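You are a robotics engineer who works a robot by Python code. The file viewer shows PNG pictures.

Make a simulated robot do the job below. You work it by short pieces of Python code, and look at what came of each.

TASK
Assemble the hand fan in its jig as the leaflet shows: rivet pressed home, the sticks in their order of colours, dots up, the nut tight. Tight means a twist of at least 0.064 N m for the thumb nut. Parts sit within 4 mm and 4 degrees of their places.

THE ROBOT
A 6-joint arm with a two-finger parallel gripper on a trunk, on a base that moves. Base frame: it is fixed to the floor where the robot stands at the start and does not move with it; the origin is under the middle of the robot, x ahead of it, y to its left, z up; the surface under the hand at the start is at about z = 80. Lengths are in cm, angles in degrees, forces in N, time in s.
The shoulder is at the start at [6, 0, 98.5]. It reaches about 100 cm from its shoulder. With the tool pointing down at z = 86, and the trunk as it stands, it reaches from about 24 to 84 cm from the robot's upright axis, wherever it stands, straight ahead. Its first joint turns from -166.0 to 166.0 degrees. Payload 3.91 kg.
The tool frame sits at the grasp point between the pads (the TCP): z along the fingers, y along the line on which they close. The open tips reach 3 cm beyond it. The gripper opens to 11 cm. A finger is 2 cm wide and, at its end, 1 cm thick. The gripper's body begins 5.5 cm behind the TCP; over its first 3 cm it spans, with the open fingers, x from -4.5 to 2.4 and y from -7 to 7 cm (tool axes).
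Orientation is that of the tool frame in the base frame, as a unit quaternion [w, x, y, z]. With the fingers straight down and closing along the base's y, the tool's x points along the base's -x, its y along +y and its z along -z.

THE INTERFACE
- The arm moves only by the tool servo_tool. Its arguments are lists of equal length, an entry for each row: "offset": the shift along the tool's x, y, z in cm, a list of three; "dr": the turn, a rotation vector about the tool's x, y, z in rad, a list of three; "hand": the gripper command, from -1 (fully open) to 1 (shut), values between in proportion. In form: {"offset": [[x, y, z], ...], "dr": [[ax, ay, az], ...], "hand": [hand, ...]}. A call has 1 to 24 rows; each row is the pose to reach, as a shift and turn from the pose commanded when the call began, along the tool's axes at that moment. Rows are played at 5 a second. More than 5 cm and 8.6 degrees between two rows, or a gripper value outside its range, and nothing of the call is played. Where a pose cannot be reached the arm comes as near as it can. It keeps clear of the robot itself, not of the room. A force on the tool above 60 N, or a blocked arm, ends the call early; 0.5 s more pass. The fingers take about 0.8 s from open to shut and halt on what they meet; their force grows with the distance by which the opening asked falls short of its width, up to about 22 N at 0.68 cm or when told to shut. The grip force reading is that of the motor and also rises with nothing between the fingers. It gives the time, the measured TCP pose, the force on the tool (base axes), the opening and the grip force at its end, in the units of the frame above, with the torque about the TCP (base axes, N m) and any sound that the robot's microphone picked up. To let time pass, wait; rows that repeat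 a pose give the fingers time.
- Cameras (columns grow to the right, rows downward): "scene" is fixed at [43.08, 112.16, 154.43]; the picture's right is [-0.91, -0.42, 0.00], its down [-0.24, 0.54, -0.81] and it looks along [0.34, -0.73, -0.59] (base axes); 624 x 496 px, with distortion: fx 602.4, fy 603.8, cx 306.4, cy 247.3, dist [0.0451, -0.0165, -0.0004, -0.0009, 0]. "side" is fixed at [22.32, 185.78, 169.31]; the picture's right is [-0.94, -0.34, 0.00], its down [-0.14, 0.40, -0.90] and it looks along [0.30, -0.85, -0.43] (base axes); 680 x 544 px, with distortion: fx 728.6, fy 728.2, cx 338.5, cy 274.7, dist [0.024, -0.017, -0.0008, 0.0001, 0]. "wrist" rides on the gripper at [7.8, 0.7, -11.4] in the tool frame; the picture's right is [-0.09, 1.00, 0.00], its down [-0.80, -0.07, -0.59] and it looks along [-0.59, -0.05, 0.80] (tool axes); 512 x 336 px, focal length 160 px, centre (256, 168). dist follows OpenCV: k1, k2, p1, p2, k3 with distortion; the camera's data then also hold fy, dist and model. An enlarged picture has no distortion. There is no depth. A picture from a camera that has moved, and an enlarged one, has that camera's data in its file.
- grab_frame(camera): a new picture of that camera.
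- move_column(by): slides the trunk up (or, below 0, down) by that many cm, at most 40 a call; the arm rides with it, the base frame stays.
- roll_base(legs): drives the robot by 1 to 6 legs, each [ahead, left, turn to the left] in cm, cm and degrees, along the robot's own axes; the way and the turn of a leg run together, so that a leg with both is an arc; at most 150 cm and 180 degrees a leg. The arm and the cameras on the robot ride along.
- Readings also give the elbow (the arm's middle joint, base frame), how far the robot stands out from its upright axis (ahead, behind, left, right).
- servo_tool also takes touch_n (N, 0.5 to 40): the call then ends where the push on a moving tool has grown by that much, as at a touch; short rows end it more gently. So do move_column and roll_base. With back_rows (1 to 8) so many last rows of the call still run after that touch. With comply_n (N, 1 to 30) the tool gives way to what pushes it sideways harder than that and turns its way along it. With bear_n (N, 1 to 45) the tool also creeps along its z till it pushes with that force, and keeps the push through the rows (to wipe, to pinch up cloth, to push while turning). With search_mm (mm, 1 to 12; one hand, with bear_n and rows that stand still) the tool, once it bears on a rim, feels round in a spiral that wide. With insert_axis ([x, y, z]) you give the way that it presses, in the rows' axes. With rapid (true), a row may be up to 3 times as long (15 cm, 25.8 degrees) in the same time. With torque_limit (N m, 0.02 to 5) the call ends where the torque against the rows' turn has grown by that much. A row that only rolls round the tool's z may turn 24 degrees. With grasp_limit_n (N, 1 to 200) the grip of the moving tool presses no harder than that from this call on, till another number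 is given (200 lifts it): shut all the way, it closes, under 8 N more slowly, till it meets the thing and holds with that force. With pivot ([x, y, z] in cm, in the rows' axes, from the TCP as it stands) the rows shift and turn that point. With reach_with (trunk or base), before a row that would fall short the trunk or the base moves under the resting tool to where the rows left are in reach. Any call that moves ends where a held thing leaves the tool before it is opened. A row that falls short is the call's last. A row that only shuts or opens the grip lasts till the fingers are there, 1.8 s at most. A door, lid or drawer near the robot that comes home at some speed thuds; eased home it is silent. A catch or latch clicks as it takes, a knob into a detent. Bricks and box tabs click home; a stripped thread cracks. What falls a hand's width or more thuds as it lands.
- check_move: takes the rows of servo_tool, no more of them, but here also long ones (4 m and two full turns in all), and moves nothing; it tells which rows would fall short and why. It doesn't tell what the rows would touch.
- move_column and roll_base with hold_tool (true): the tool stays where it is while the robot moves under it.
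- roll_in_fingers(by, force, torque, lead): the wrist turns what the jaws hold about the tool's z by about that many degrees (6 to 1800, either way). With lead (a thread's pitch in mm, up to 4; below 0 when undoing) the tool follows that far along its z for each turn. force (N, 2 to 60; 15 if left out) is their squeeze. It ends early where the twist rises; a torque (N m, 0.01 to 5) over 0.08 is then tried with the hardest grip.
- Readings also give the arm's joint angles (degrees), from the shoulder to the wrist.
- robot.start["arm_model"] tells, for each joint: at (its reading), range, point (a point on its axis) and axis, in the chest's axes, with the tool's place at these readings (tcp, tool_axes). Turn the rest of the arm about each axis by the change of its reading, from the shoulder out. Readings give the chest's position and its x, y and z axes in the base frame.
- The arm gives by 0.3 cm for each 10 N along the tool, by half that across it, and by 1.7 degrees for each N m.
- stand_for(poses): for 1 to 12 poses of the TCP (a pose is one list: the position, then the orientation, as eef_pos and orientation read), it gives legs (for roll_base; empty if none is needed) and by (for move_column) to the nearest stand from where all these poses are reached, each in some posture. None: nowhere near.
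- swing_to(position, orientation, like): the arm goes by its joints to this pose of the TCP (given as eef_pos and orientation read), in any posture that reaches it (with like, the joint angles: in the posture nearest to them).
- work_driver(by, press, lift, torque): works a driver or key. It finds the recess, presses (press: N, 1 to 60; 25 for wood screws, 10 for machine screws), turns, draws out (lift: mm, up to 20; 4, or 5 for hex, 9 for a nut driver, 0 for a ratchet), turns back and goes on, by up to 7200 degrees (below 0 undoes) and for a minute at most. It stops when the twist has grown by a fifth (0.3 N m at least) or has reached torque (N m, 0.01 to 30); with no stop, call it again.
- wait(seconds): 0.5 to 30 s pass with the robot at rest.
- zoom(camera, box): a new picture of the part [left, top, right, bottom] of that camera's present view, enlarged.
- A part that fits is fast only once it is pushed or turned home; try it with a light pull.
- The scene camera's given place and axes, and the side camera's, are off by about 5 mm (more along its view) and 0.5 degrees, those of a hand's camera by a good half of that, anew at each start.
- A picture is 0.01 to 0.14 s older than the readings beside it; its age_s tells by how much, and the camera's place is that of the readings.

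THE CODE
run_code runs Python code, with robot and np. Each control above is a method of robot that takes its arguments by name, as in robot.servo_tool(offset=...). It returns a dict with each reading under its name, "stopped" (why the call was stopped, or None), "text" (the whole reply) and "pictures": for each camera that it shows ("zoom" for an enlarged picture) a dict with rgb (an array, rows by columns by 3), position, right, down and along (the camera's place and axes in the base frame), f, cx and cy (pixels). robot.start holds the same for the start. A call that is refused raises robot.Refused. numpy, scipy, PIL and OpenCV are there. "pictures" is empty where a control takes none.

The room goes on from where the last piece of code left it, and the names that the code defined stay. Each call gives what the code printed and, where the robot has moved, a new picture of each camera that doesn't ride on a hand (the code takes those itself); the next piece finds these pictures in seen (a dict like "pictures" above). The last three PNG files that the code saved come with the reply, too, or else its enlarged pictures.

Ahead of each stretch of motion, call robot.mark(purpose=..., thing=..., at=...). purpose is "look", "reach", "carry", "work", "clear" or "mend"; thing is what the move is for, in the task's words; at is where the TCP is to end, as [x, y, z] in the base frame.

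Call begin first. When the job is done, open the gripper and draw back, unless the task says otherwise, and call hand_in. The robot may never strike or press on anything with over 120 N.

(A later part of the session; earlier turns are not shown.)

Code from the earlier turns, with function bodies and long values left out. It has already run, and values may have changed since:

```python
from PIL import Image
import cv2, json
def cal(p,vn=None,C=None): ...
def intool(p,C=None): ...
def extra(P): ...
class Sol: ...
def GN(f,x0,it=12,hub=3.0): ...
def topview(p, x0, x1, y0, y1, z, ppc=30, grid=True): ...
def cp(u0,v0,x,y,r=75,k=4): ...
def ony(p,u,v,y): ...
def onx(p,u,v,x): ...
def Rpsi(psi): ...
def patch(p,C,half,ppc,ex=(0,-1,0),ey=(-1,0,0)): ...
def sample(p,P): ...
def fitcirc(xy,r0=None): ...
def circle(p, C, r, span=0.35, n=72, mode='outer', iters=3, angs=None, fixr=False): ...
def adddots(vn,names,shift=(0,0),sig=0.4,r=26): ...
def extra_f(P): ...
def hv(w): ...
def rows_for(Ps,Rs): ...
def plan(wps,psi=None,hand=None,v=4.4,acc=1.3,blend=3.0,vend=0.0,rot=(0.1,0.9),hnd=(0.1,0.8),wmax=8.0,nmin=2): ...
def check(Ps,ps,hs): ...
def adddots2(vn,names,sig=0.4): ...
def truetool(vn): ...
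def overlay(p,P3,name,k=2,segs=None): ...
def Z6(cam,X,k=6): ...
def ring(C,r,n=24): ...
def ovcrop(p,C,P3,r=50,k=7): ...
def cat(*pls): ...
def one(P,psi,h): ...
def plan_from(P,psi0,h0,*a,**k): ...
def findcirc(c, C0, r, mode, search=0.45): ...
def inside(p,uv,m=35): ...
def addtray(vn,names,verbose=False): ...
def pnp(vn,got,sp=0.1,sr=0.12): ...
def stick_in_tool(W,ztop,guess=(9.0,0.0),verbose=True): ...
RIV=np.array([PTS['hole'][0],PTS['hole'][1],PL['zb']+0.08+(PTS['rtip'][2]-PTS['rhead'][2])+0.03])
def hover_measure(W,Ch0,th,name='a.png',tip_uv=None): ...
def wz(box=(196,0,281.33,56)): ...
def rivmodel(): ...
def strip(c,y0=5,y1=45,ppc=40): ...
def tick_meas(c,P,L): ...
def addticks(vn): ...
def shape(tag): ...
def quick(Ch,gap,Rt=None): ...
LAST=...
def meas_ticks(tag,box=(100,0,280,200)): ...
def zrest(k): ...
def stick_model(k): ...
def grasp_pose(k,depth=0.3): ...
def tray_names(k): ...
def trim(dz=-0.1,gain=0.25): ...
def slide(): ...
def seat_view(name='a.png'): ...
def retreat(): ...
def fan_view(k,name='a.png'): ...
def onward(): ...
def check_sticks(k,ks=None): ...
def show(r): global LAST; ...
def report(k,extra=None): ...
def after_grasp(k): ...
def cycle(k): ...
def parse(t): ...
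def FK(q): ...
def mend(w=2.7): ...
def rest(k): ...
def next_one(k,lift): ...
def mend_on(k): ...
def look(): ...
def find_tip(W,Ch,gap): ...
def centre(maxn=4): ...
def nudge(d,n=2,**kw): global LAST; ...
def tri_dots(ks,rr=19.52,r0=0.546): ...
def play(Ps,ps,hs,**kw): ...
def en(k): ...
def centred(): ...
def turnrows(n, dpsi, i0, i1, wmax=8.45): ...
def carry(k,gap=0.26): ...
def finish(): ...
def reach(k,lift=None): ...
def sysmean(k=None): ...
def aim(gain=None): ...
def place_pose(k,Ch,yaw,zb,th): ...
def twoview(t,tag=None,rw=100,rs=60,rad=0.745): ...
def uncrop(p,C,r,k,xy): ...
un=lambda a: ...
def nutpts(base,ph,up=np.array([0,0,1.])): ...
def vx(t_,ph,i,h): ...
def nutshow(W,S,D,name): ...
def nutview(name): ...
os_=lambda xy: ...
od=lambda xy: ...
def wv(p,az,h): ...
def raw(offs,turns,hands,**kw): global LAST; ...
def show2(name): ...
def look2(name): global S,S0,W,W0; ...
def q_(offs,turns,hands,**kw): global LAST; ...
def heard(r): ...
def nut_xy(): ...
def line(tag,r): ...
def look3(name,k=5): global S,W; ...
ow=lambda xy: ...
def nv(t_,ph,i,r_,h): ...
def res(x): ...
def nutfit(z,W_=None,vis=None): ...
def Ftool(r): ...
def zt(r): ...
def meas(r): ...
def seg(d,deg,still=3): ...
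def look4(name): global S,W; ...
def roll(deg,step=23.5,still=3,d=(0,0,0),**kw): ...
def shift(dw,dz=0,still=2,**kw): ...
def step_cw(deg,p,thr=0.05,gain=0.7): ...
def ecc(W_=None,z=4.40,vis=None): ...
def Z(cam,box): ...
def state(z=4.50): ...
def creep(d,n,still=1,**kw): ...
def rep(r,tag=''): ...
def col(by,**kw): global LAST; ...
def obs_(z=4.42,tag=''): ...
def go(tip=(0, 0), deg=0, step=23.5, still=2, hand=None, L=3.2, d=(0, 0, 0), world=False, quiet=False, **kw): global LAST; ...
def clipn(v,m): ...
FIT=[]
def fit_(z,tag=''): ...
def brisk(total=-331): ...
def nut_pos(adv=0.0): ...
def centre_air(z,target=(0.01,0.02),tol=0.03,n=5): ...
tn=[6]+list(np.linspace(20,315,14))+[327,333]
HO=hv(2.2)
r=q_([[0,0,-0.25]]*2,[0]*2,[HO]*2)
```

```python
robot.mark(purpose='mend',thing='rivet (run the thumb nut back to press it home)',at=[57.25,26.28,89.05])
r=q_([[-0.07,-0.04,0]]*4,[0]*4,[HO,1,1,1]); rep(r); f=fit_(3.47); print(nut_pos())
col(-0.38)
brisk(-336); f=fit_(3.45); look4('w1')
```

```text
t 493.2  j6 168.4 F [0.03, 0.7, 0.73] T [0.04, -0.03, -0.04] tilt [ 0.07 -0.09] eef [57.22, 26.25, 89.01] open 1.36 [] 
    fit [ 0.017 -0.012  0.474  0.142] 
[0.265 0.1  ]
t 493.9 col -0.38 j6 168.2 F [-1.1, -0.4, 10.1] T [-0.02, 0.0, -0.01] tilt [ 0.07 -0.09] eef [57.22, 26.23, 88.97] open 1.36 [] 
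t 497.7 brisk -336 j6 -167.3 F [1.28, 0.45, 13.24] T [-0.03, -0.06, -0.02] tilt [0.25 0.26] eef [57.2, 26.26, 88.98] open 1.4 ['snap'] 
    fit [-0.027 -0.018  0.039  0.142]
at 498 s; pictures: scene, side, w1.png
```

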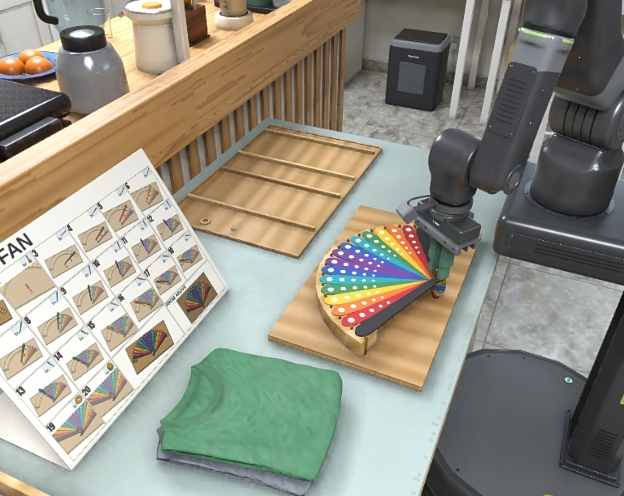

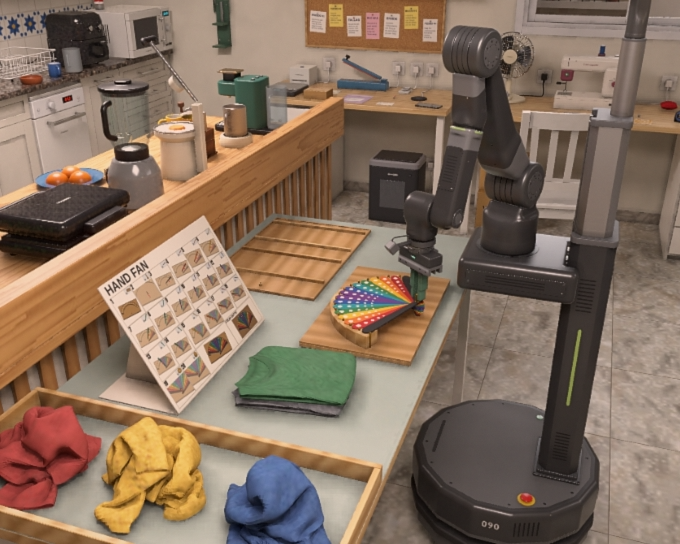

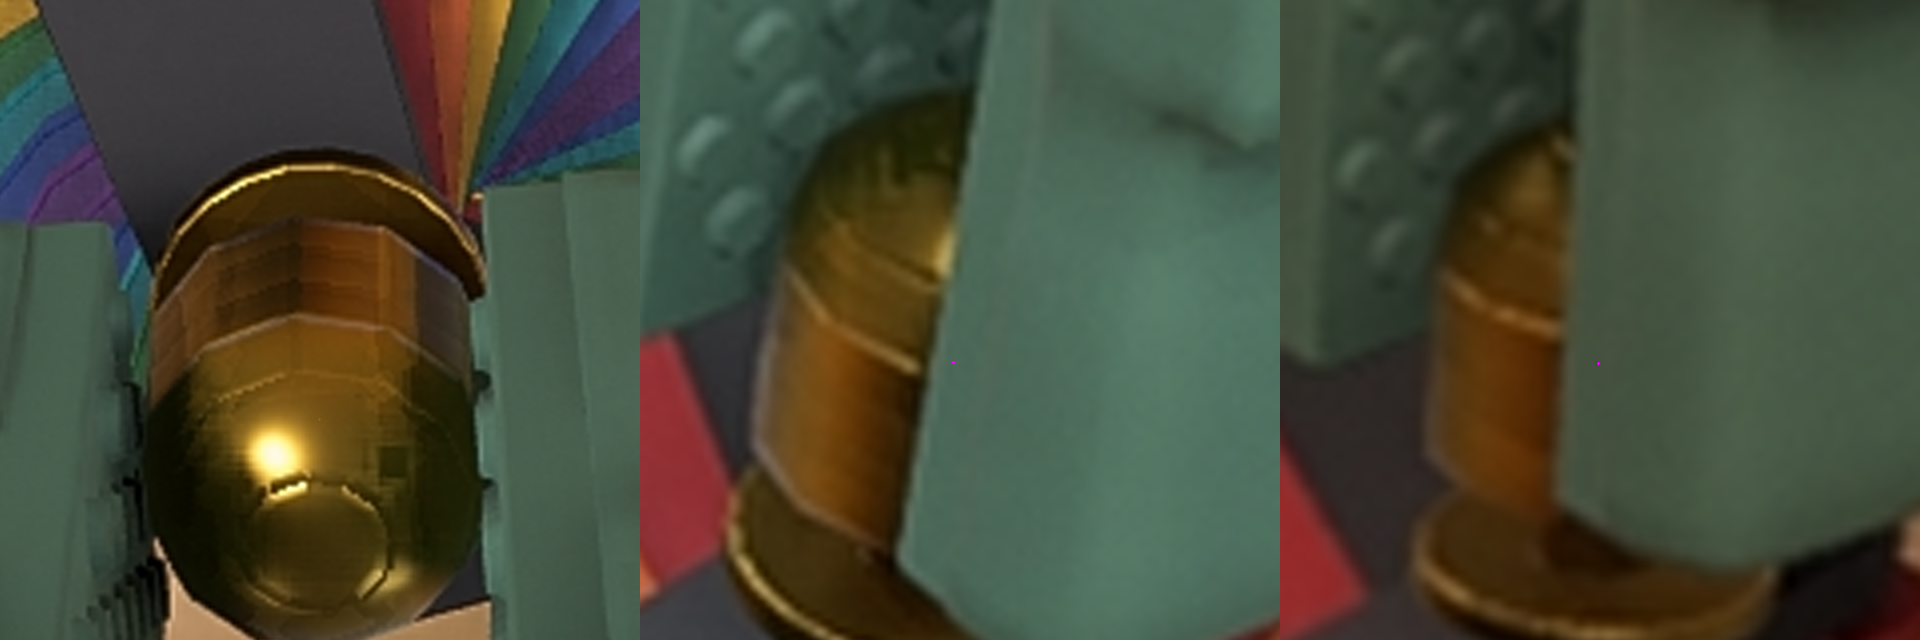

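```python
robot.mark(purpose='reach',thing='thumb nut (its crown)',at=[57.22,26.22,90.4])
r=q_([[0,0,0]]*2,[0]*2,[HO]*2); rep(r)
col(1.75); print(nut_pos()); f=fit_(4.75); look4('w1'); Image.fromarray(FIT[-1]['vis']).save('e1.png')
```

```text
t 499.1  j6 -167.4 F [0.2, 0.24, 0.54] T [0.05, 0.01, 0.01] tilt [0.1  0.05] eef [57.24, 26.21, 89.0] open 2.19 [] 
t 500.0 col 1.75 j6 -167.4 F [0.0, -0.1, 0.1] T [0.02, -0.01, 0.01] tilt [0.1  0.05] eef [57.28, 26.18, 90.84] open 2.19 [] 
[-0.021 -0.125]
    fit [ 0.215  0.03  27.012  0.137]
at 500 s; pictures: scene, side, w1.png, e1.png
```

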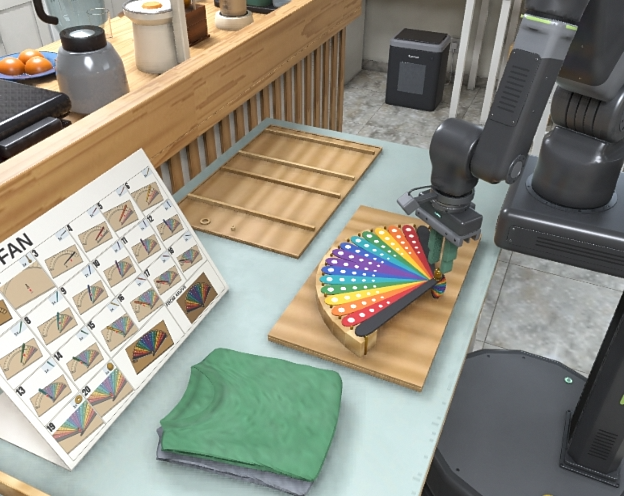

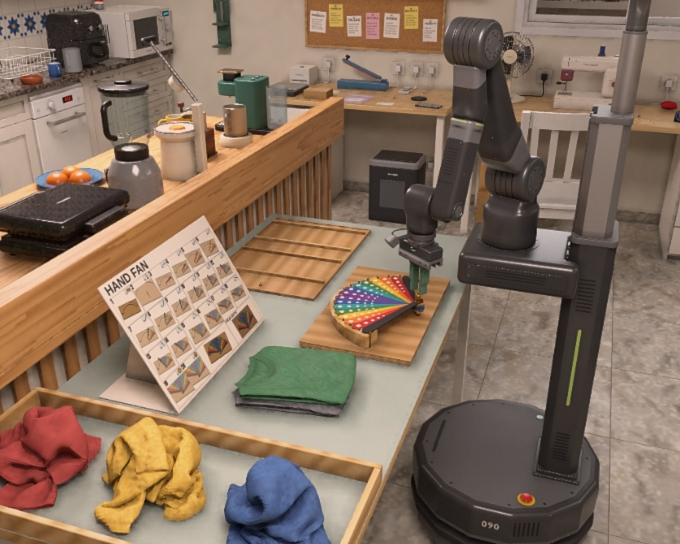

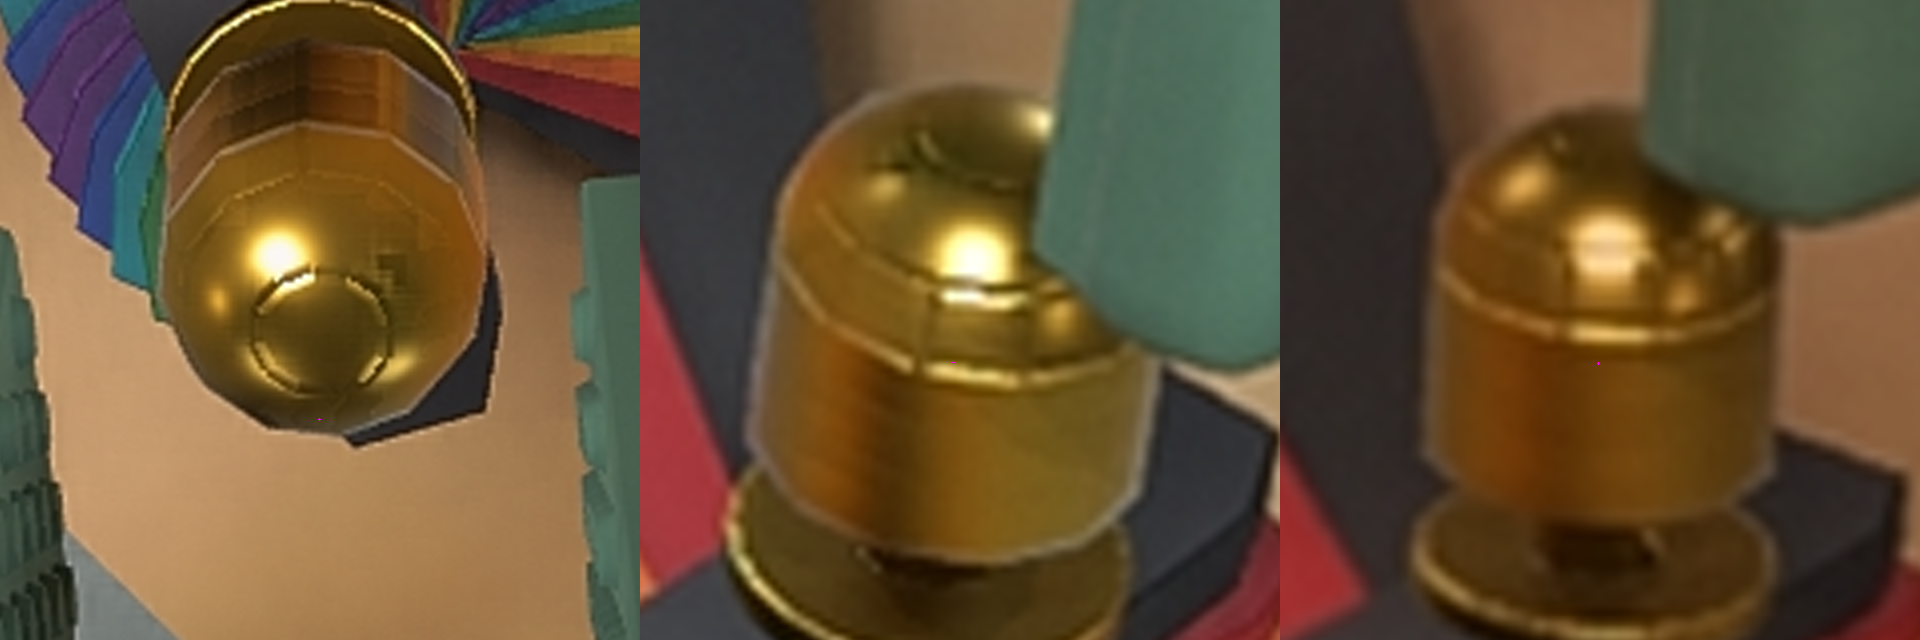

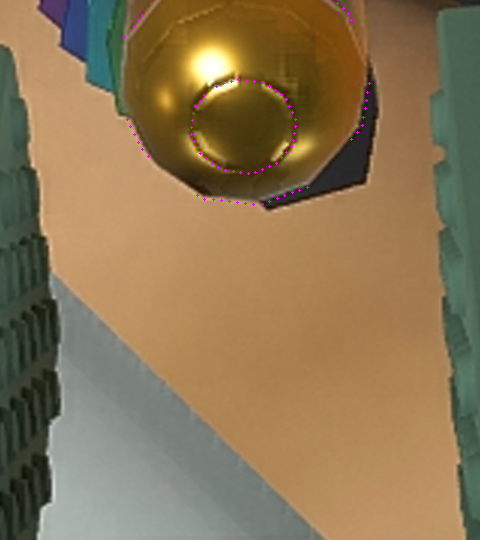

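```python
H7=hv(0.1)
r=q_([[0,0,0.15],[0,0,0.3],[0,0,0.42],[0,0,0.45],[0,0,0.45]],[0]*5,[H7]*5); rep(r); p,e=obs_(4.6); look4('w1')
```

```text
t 501.0  j6 -167.4 F [-0.9, -0.1, -0.5] T [0.01, 0.05, -0.02] tilt [0. 0.] eef [57.25, 26.19, 90.26] open 0.01 [] 
    nut [-0.016 -0.124] ecc [ 0.069 -0.013 28.234]
at 501 s; pictures: scene, side, w1.png
```

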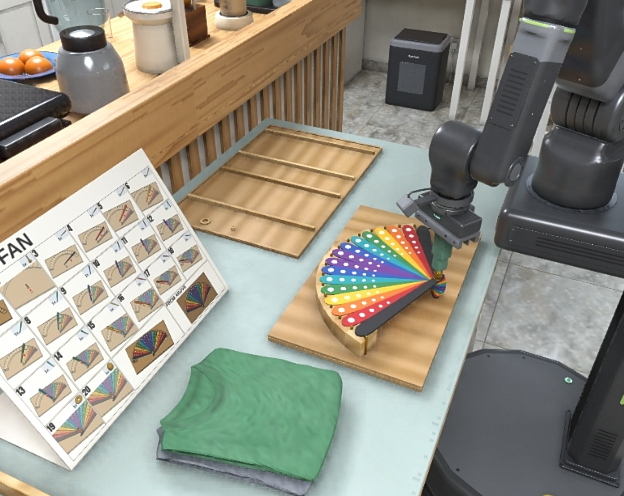

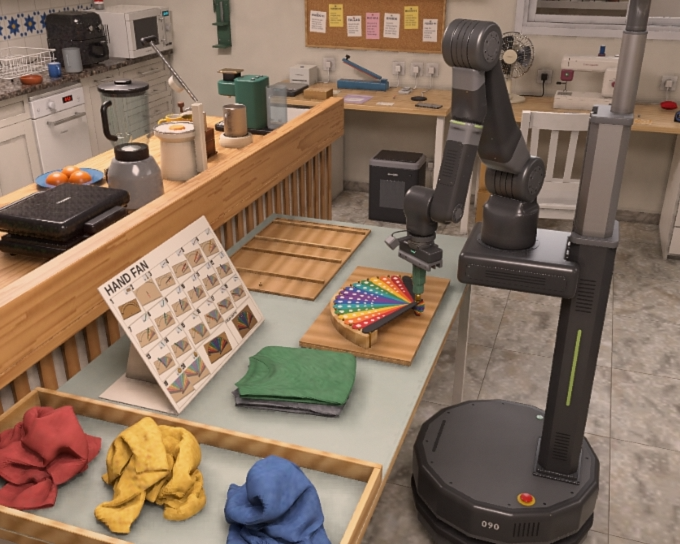

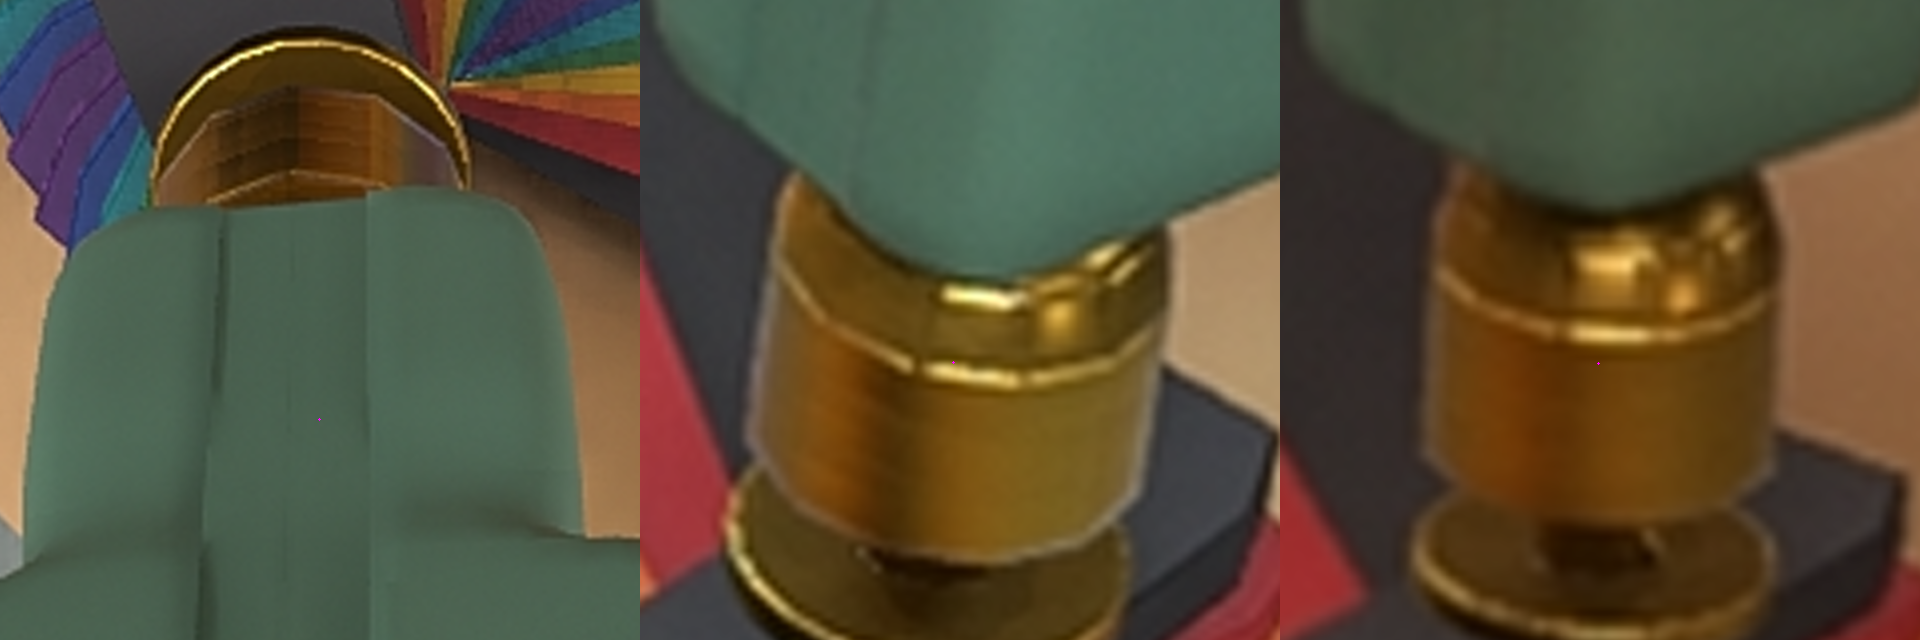

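```python
robot.mark(purpose='work',thing='thumb nut',at=[57.22,26.2,90.15])
def nutcrop():
    S=cal(Z6('scene',RIV+[0,0,-1])); return cv2.GaussianBlur(ovcrop(S,RIV,[RIV+[0,0,9]],r=45,k=8).astype(np.float32)[380:600,170:540],(0,0),3)
c0=nutcrop()
for dz in (0.13,0.06,0.06,0.06):
    r=go(d=(0,0,dz),deg=8,still=3); c1=nutcrop(); df=np.abs(c1-c0).mean(); c0=c1; print('   change',round(float(df),2)); obs_(4.45)
    if heard(r) or df>2.5 or r['mean force'][2]>0.9: break
look4('w1')
```

```text
t 502.1 tip [0. 0.] d [0.   0.   0.13] turn 8 j6 -159.8 F [-0.08, 0.02, 1.45] T [-0.01, -0.02, 0.01] tilt [0. 0.] eef [57.15, 26.31, 90.14] open 0.01 [] 
   change 4.43
    nut [ 0.024 -0.1  ] ecc [ 0.089  0.034 24.23 ]
at 502 s; pictures: scene, side, w1.png
```

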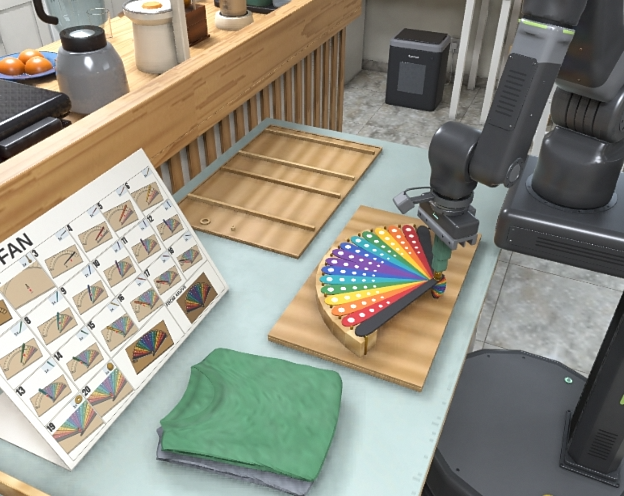

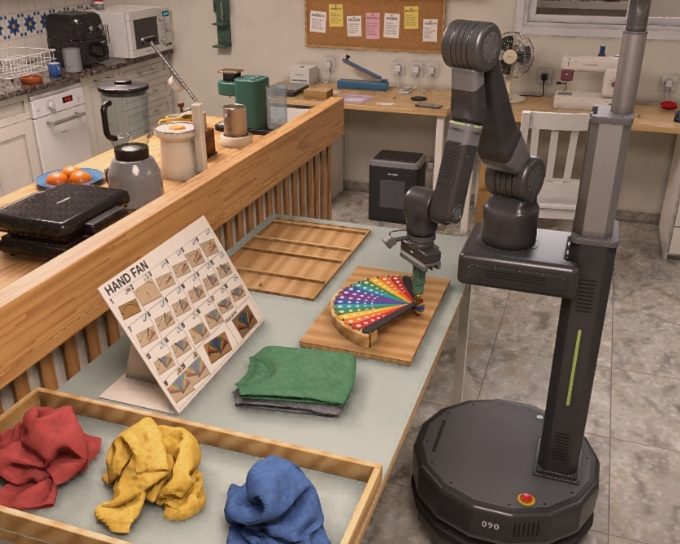

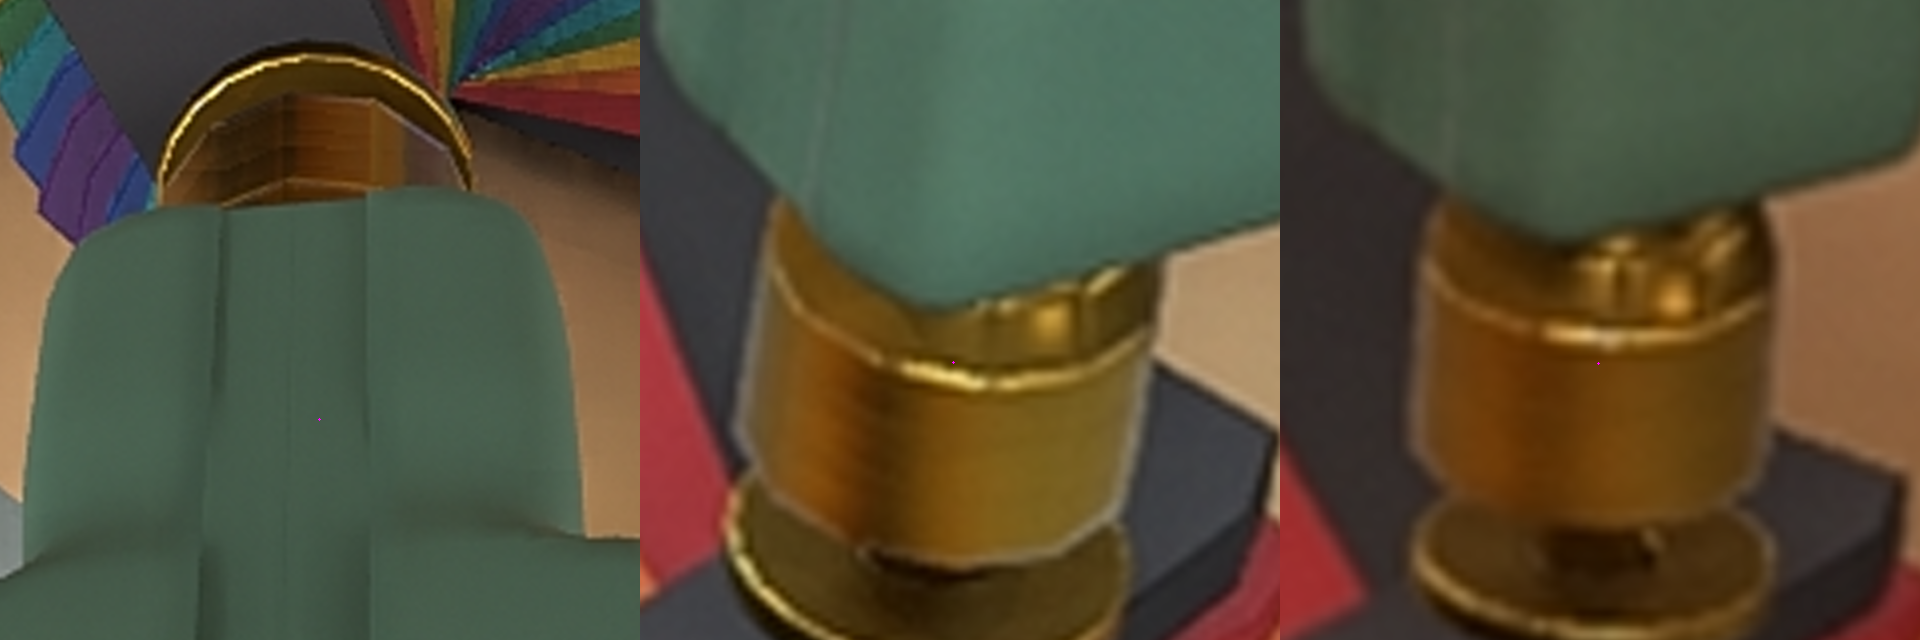

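```python
for i in range(4):
    r=go(deg=12 if i<2 else 20,still=3); c1=nutcrop(); df=np.abs(c1-c0).mean(); c0=c1; print('   change',round(float(df),2)); obs_(4.42)
    if heard(r) or r['mean force'][2]>3.5: break
look4('w1')
```

```text
t 503.0 tip [0. 0.] d [0. 0. 0.] turn 12 j6 -147.7 F [-0.35, 0.41, 1.27] T [0.0, 0.03, -0.01] tilt [0. 0.] eef [57.18, 26.29, 90.14] open 0.01 [] 
   change 2.83
    nut [-0.025 -0.071] ecc [ 0.094 -0.026 23.432] 
t 503.9 tip [0. 0.] d [0. 0. 0.] turn 12 j6 -134.7 F [-0.21, -0.09, 1.34] T [-0.01, 0.0, 0.0] tilt [ 0.36 -0.04] eef [57.33, 26.14, 90.16] open 0.01 [] 
   change 2.24
    nut [-0.04 -0.07] ecc [ 0.09  -0.066 11.083] 
t 504.8 tip [0. 0.] d [0. 0. 0.] turn 20 j6 -115.1 F [-0.17, 0.19, 1.41] T [0.01, 0.03, 0.0] tilt [0.23 0.12] eef [57.32, 26.14, 90.15] open 0.01 ['pop'] 
   change 2.38
    nut [-0.045 -0.086] ecc [ 0.029 -0.026 22.487]
at 505 s; pictures: scene, side, w1.png
```

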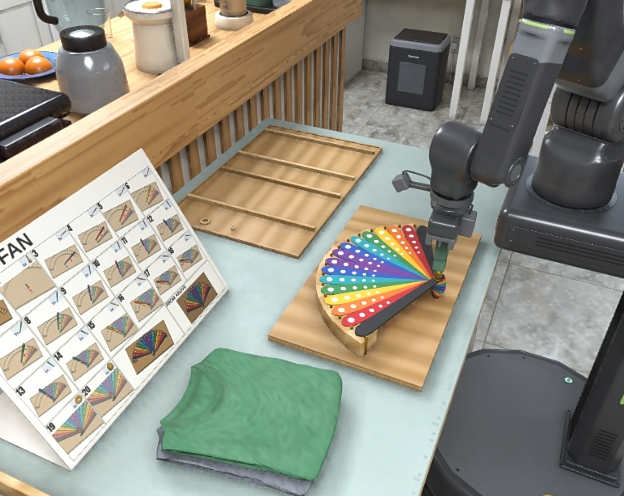

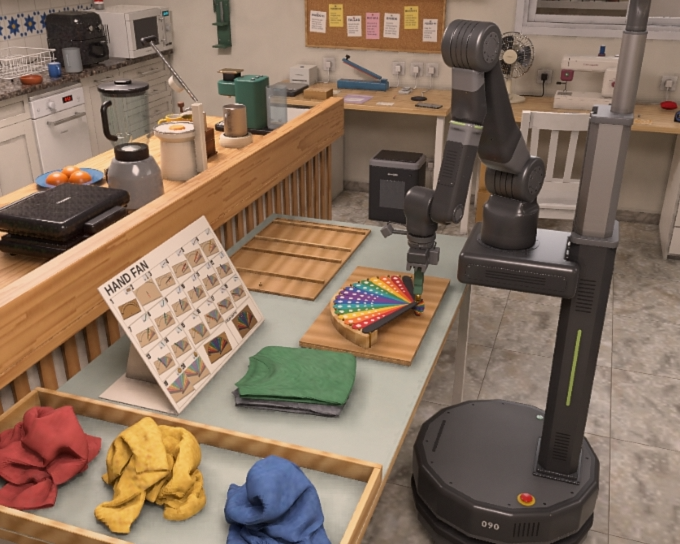

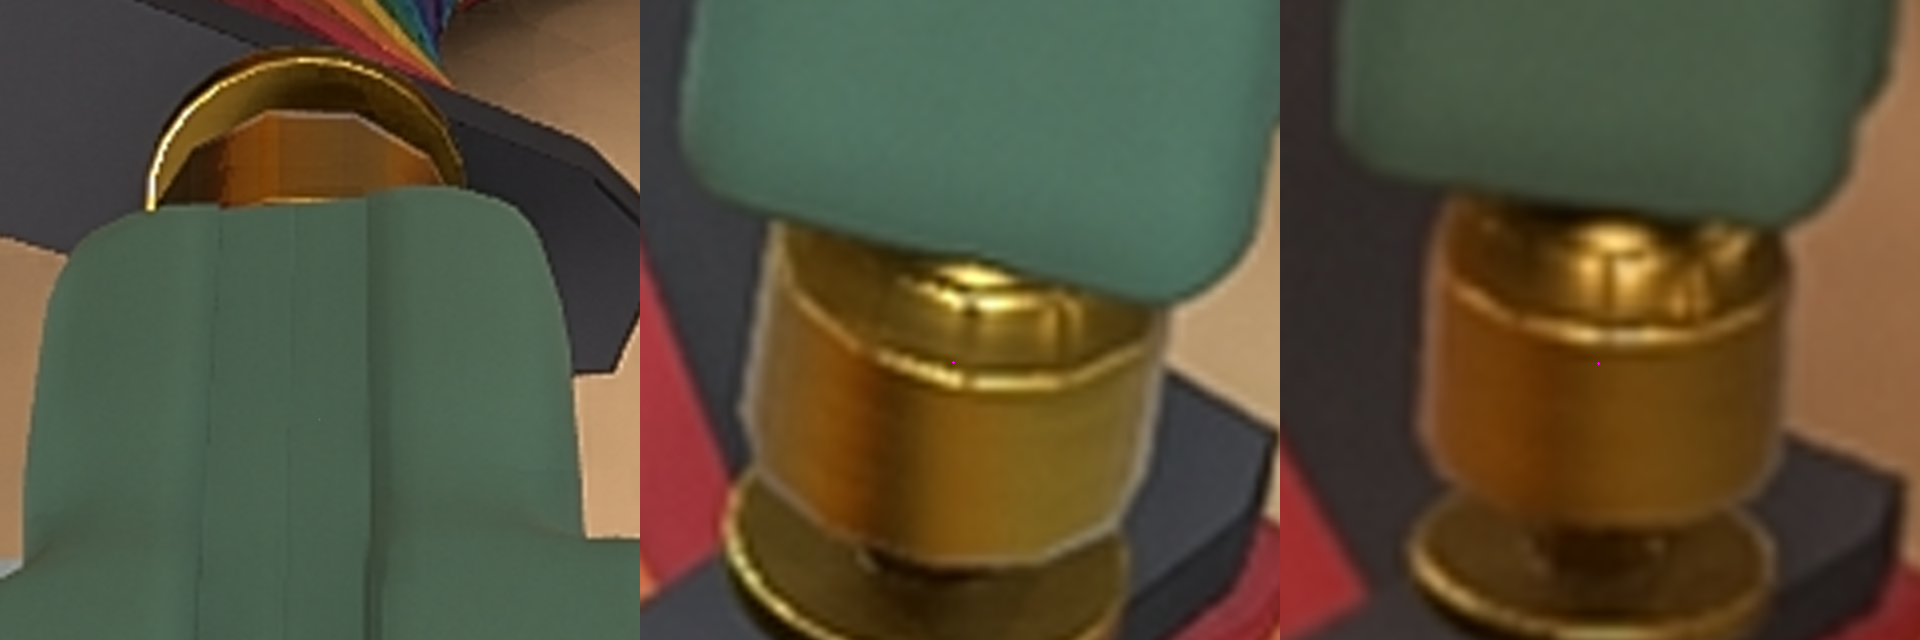

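```python
robot.mark(purpose='mend',thing='rivet',at=[57.25,26.2,90.1])
col(-0.45); obs_(4.42); look4('w1')
```

```text
t 505.4 col -0.45 j6 -115.2 F [-0.4, 0.8, 12.6] T [0.05, -0.02, 0.01] tilt [0.34 0.24] eef [57.35, 26.16, 90.12] open 0.01 [] 
    nut [-0.053 -0.069] ecc [ 0.017 -0.022 22.113]
at 505 s; pictures: scene, side, w1.png
```

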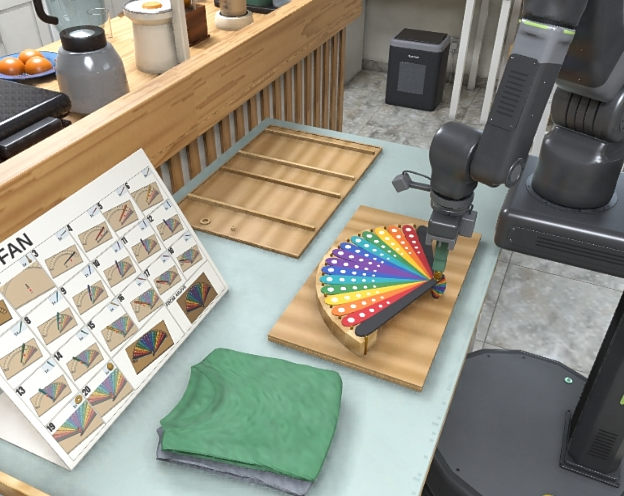

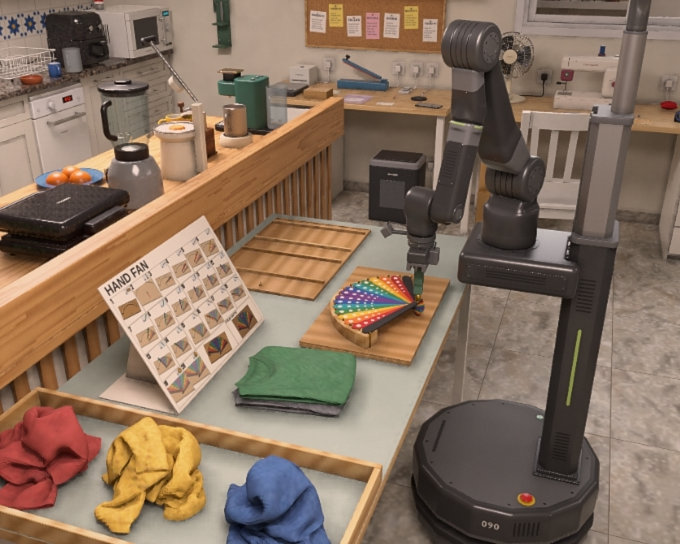

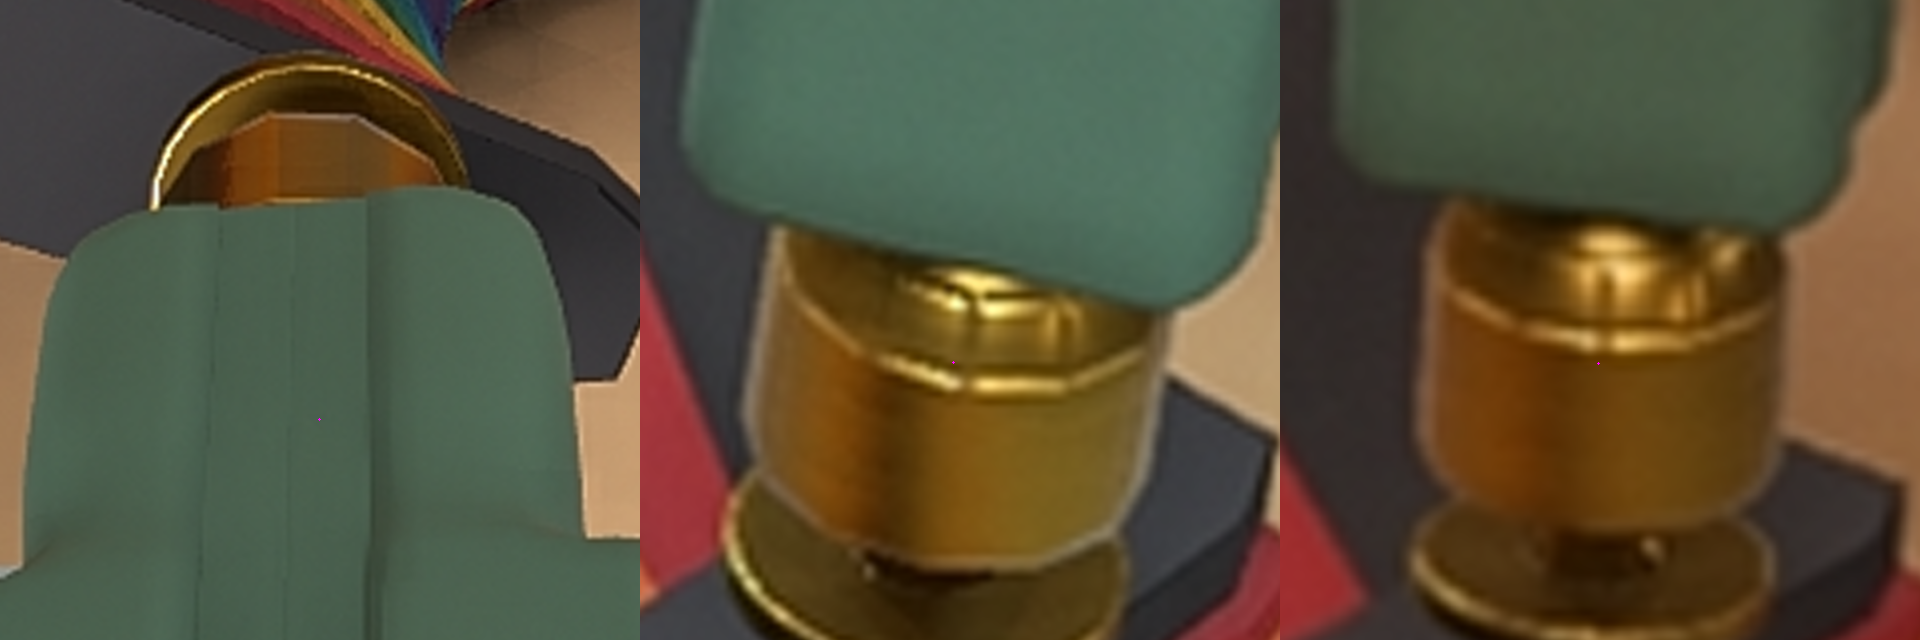

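```python
robot.mark(purpose='work',thing='thumb nut',at=[57.25,26.2,88.6])
HO=hv(2.2)
zs=[-0.35,-0.55,-0.55,-0.55,0.0,0.4,0.53,0.53]; tn=[0,-3,-26,-46,-51,-52,-52,-52]
r=q_([[0,0,z_] for z_ in zs],tn,[H7,H7,hv(1.5),HO,HO,HO,HO,HO]); rep(r); f=fit_(3.5); look4('w1')
```

```text
t 507.0  j6 -167.1 F [0.0, 0.3, -0.9] T [0.0, 0.01, -0.01] tilt [ 0.21 -0.15] eef [57.28, 26.31, 89.19] open 2.21 [] 
    fit [ 0.082 -0.051 14.227  0.142]
at 507 s; pictures: scene, side, w1.png
```

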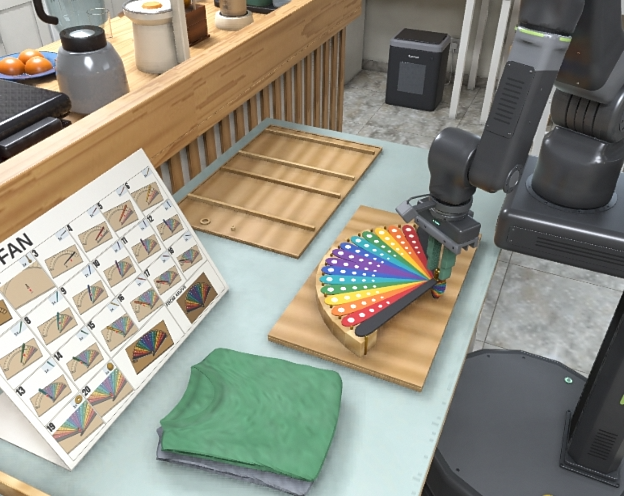

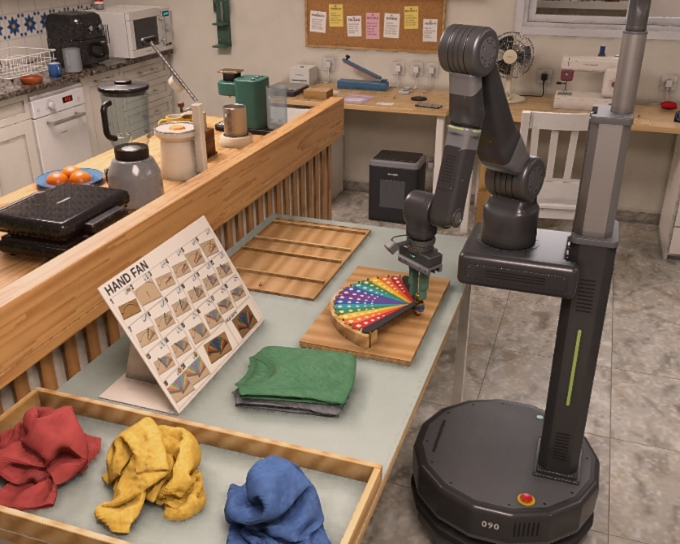

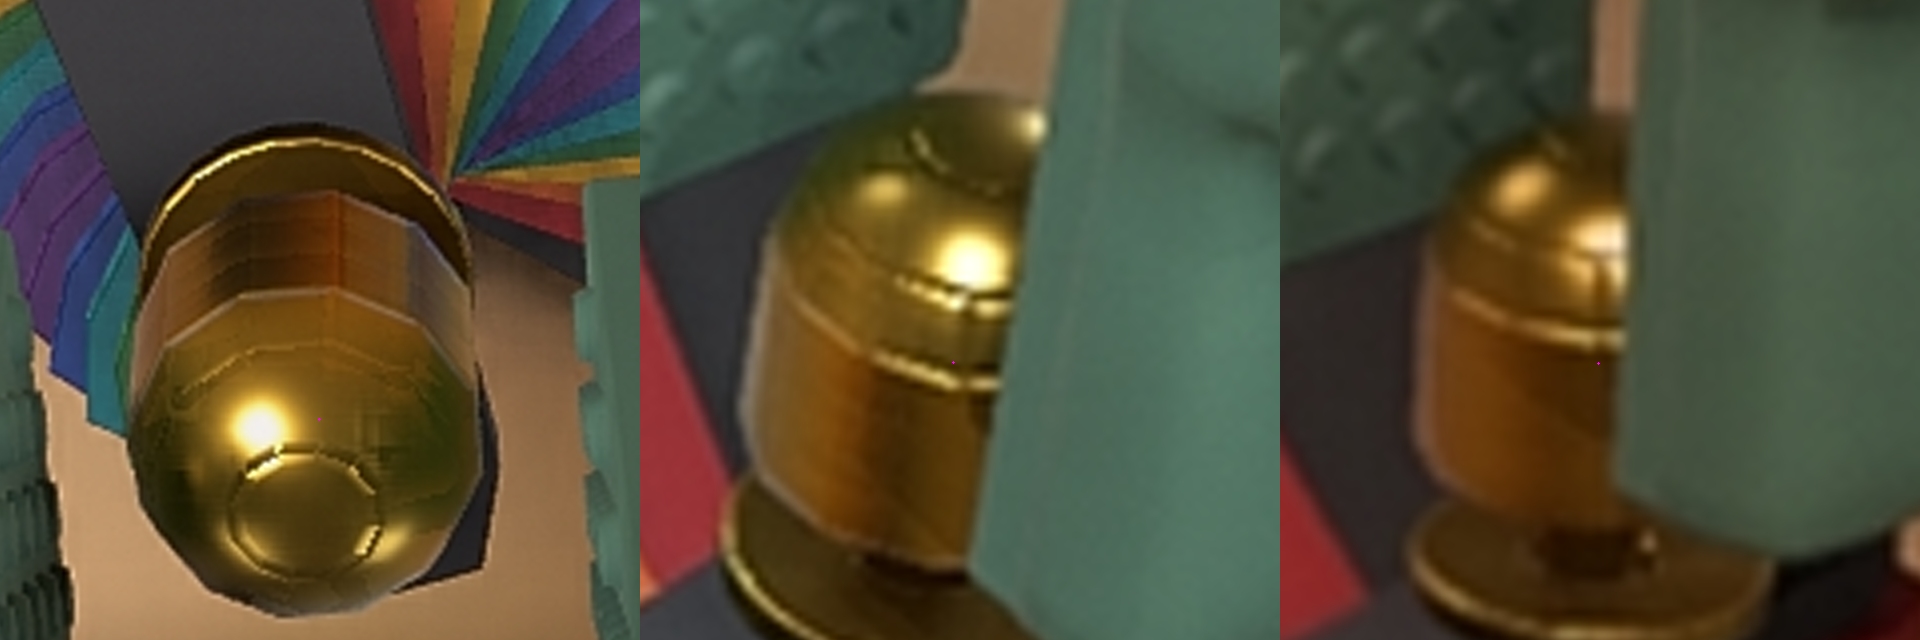

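```python
RUN=dict(z=3.5,n=0)
def stroke(f,total=333,push=0.38,tl=0.07):
    d=clipn(0.7*(f[:2]-[0.03,-0.025]),0.15)
    tn=[0,0,0,2,7]+list(np.linspace(26,total-17,14))+[total-5,total,total,total]
    offs=[[d[0],d[1],0]]*2+[[d[0],d[1],push*0.5],[d[0],d[1],push*0.9]]+[[d[0],d[1],push]]*(len(tn)-4)
    r=q_(offs,tn,[hv(1.6),1]+[1]*(len(tn)-2),torque_limit=tl); rep(r,'stroke'); RUN['n']+=1; return r
def wind(up=0.31,to=-167,tag=''):
    total=LAST['joint angles'][6]-to; n=max(int(np.ceil((total-16)/23)),1)
    tn=[0,0,-6]+list(-np.linspace(6,total-10,n+1)[1:])+[-total,-total]
    offs=[[0,0,-up*0.6]]+[[0,0,-up]]*(len(tn)-1)
    r=q_(offs,tn,[hv(1.9)]+[HO]*(len(tn)-1)); rep(r,'wind'); return r
def gapview():
    S=cal(Z6('scene',RIV+[0,0,-1])); D=cal(Z6('side',RIV))
    return np.vstack([ovcrop(S,RIV+[0,0,-0.15],[RIV],r=40,k=6),ovcrop(D,RIV+[0,0,-0.15],[RIV],r=30,k=8)])
GV=[gapview()]
for i in range(2):
    r=stroke(f)
    if r['stopped'] or heard(r): break
    wind(); f=fit_(3.5); GV.append(gapview())
Image.fromarray(np.hstack(GV[-4:])).save('w2.png')
```

```text
t 512.6 stroke j6 165.8 F [-0.4, 0.15, 7.22] T [-0.02, 0.06, 0.0] tilt [0.17 0.15] eef [57.24, 26.37, 89.06] open 1.44 [] 
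t 516.6 wind j6 -167.1 F [0.2, 0.0, 0.1] T [0.01, -0.05, 0.0] tilt [0.1  0.05] eef [57.1, 26.28, 89.07] open 2.22 [] 
    fit [ 0.137  0.039 18.845  0.142] 
t 521.8 stroke j6 165.4 F [-0.7, -0.38, 7.52] T [0.0, 0.07, 0.01] tilt [0.09 0.08] eef [57.3, 26.37, 89.04] open 1.34 [] 
t 525.8 wind j6 -166.4 F [0.0, -0.4, 0.2] T [-0.01, -0.06, -0.01] tilt [ 0.15 -0.05] eef [57.43, 26.2, 89.2] open 2.15 [] 
    fit [ 0.087 -0.078 23.565  0.141]
at 526 s; pictures: scene, side, w2.png
```

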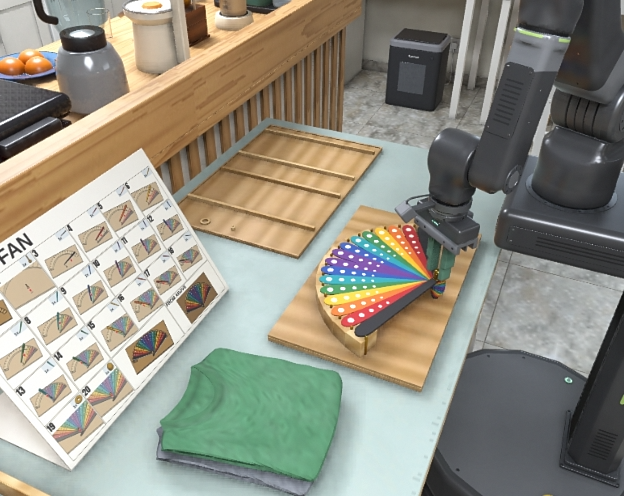

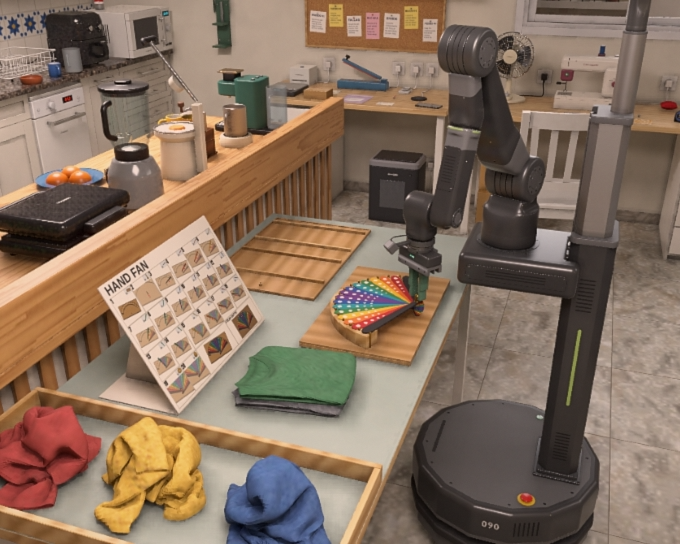

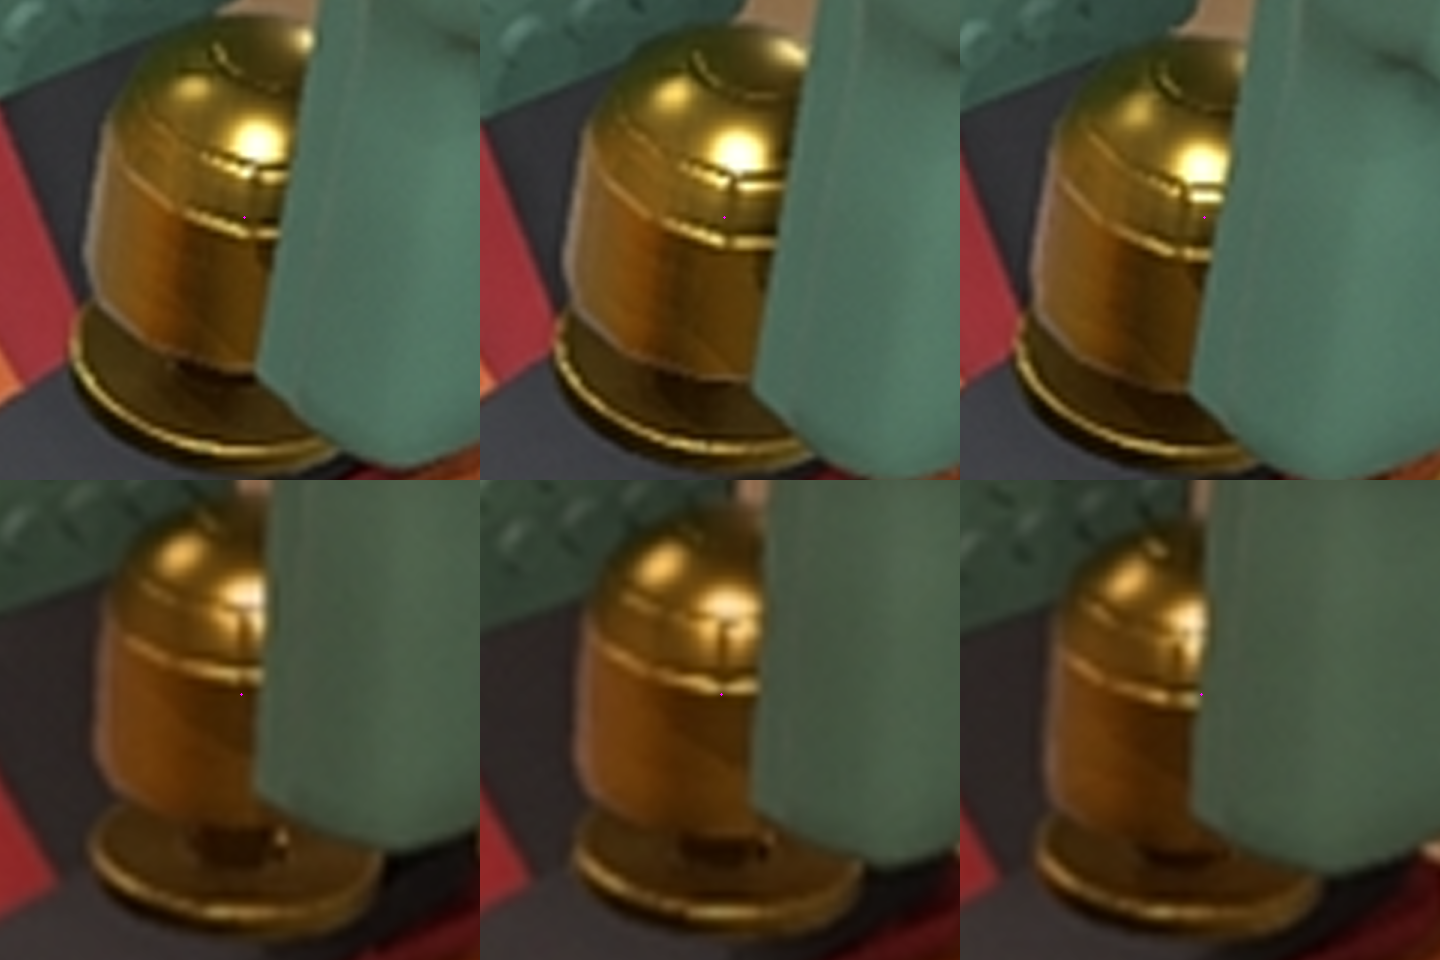

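```python
def damp(f): g=f.copy(); g[:2]=np.array([0.03,-0.025])+0.6*(f[:2]-[0.05,-0.025]); return g
for i in range(3):
    r=stroke(damp(f))
    if r['stopped'] or heard(r): break
    wind(); f=fit_(3.5); GV.append(gapview())
Image.fromarray(np.hstack(GV[-4:])).save('w2.png')
```

```text
t 531.2 stroke j6 166.1 F [-0.43, -0.8, 4.23] T [-0.06, 0.08, 0.0] tilt [ 0.16 -0.01] eef [57.32, 26.61, 88.9] open 1.36 [] 
t 535.2 wind j6 -168.1 F [0.0, -0.6, -1.1] T [0.01, -0.02, -0.02] tilt [-0.06  0.36] eef [57.49, 26.49, 89.06] open 2.17 [] 
    fit [ 0.026 -0.058 17.792  0.142] 
t 540.7 stroke j6 166.6 F [0.84, -0.14, 7.54] T [-0.02, -0.03, -0.03] tilt [0.35 0.3 ] eef [57.15, 26.31, 88.89] open 1.42 [] 
t 544.7 wind j6 -168.8 F [0.9, 0.0, -0.2] T [-0.02, -0.01, 0.01] tilt [-0.16  0.3 ] eef [57.18, 26.27, 88.91] open 2.21 [] 
    fit [ 0.002 -0.029 22.941  0.142] 
t 551.9 stroke j6 166.7 F [-0.45, -0.09, 7.77] T [-0.04, 0.01, -0.03] tilt [ 0.48 -0.03] eef [57.19, 26.32, 88.88] open 1.36 [] 
t 556.2 wind j6 -169.3 F [-0.6, 0.4, -0.6] T [0.03, 0.03, 0.01] tilt [-0.01  0.26] eef [57.33, 26.33, 89.06] open 2.16 [] 
    fit [ 0.006 -0.042 26.47   0.144]
at 556 s; pictures: scene, side, w2.png
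```

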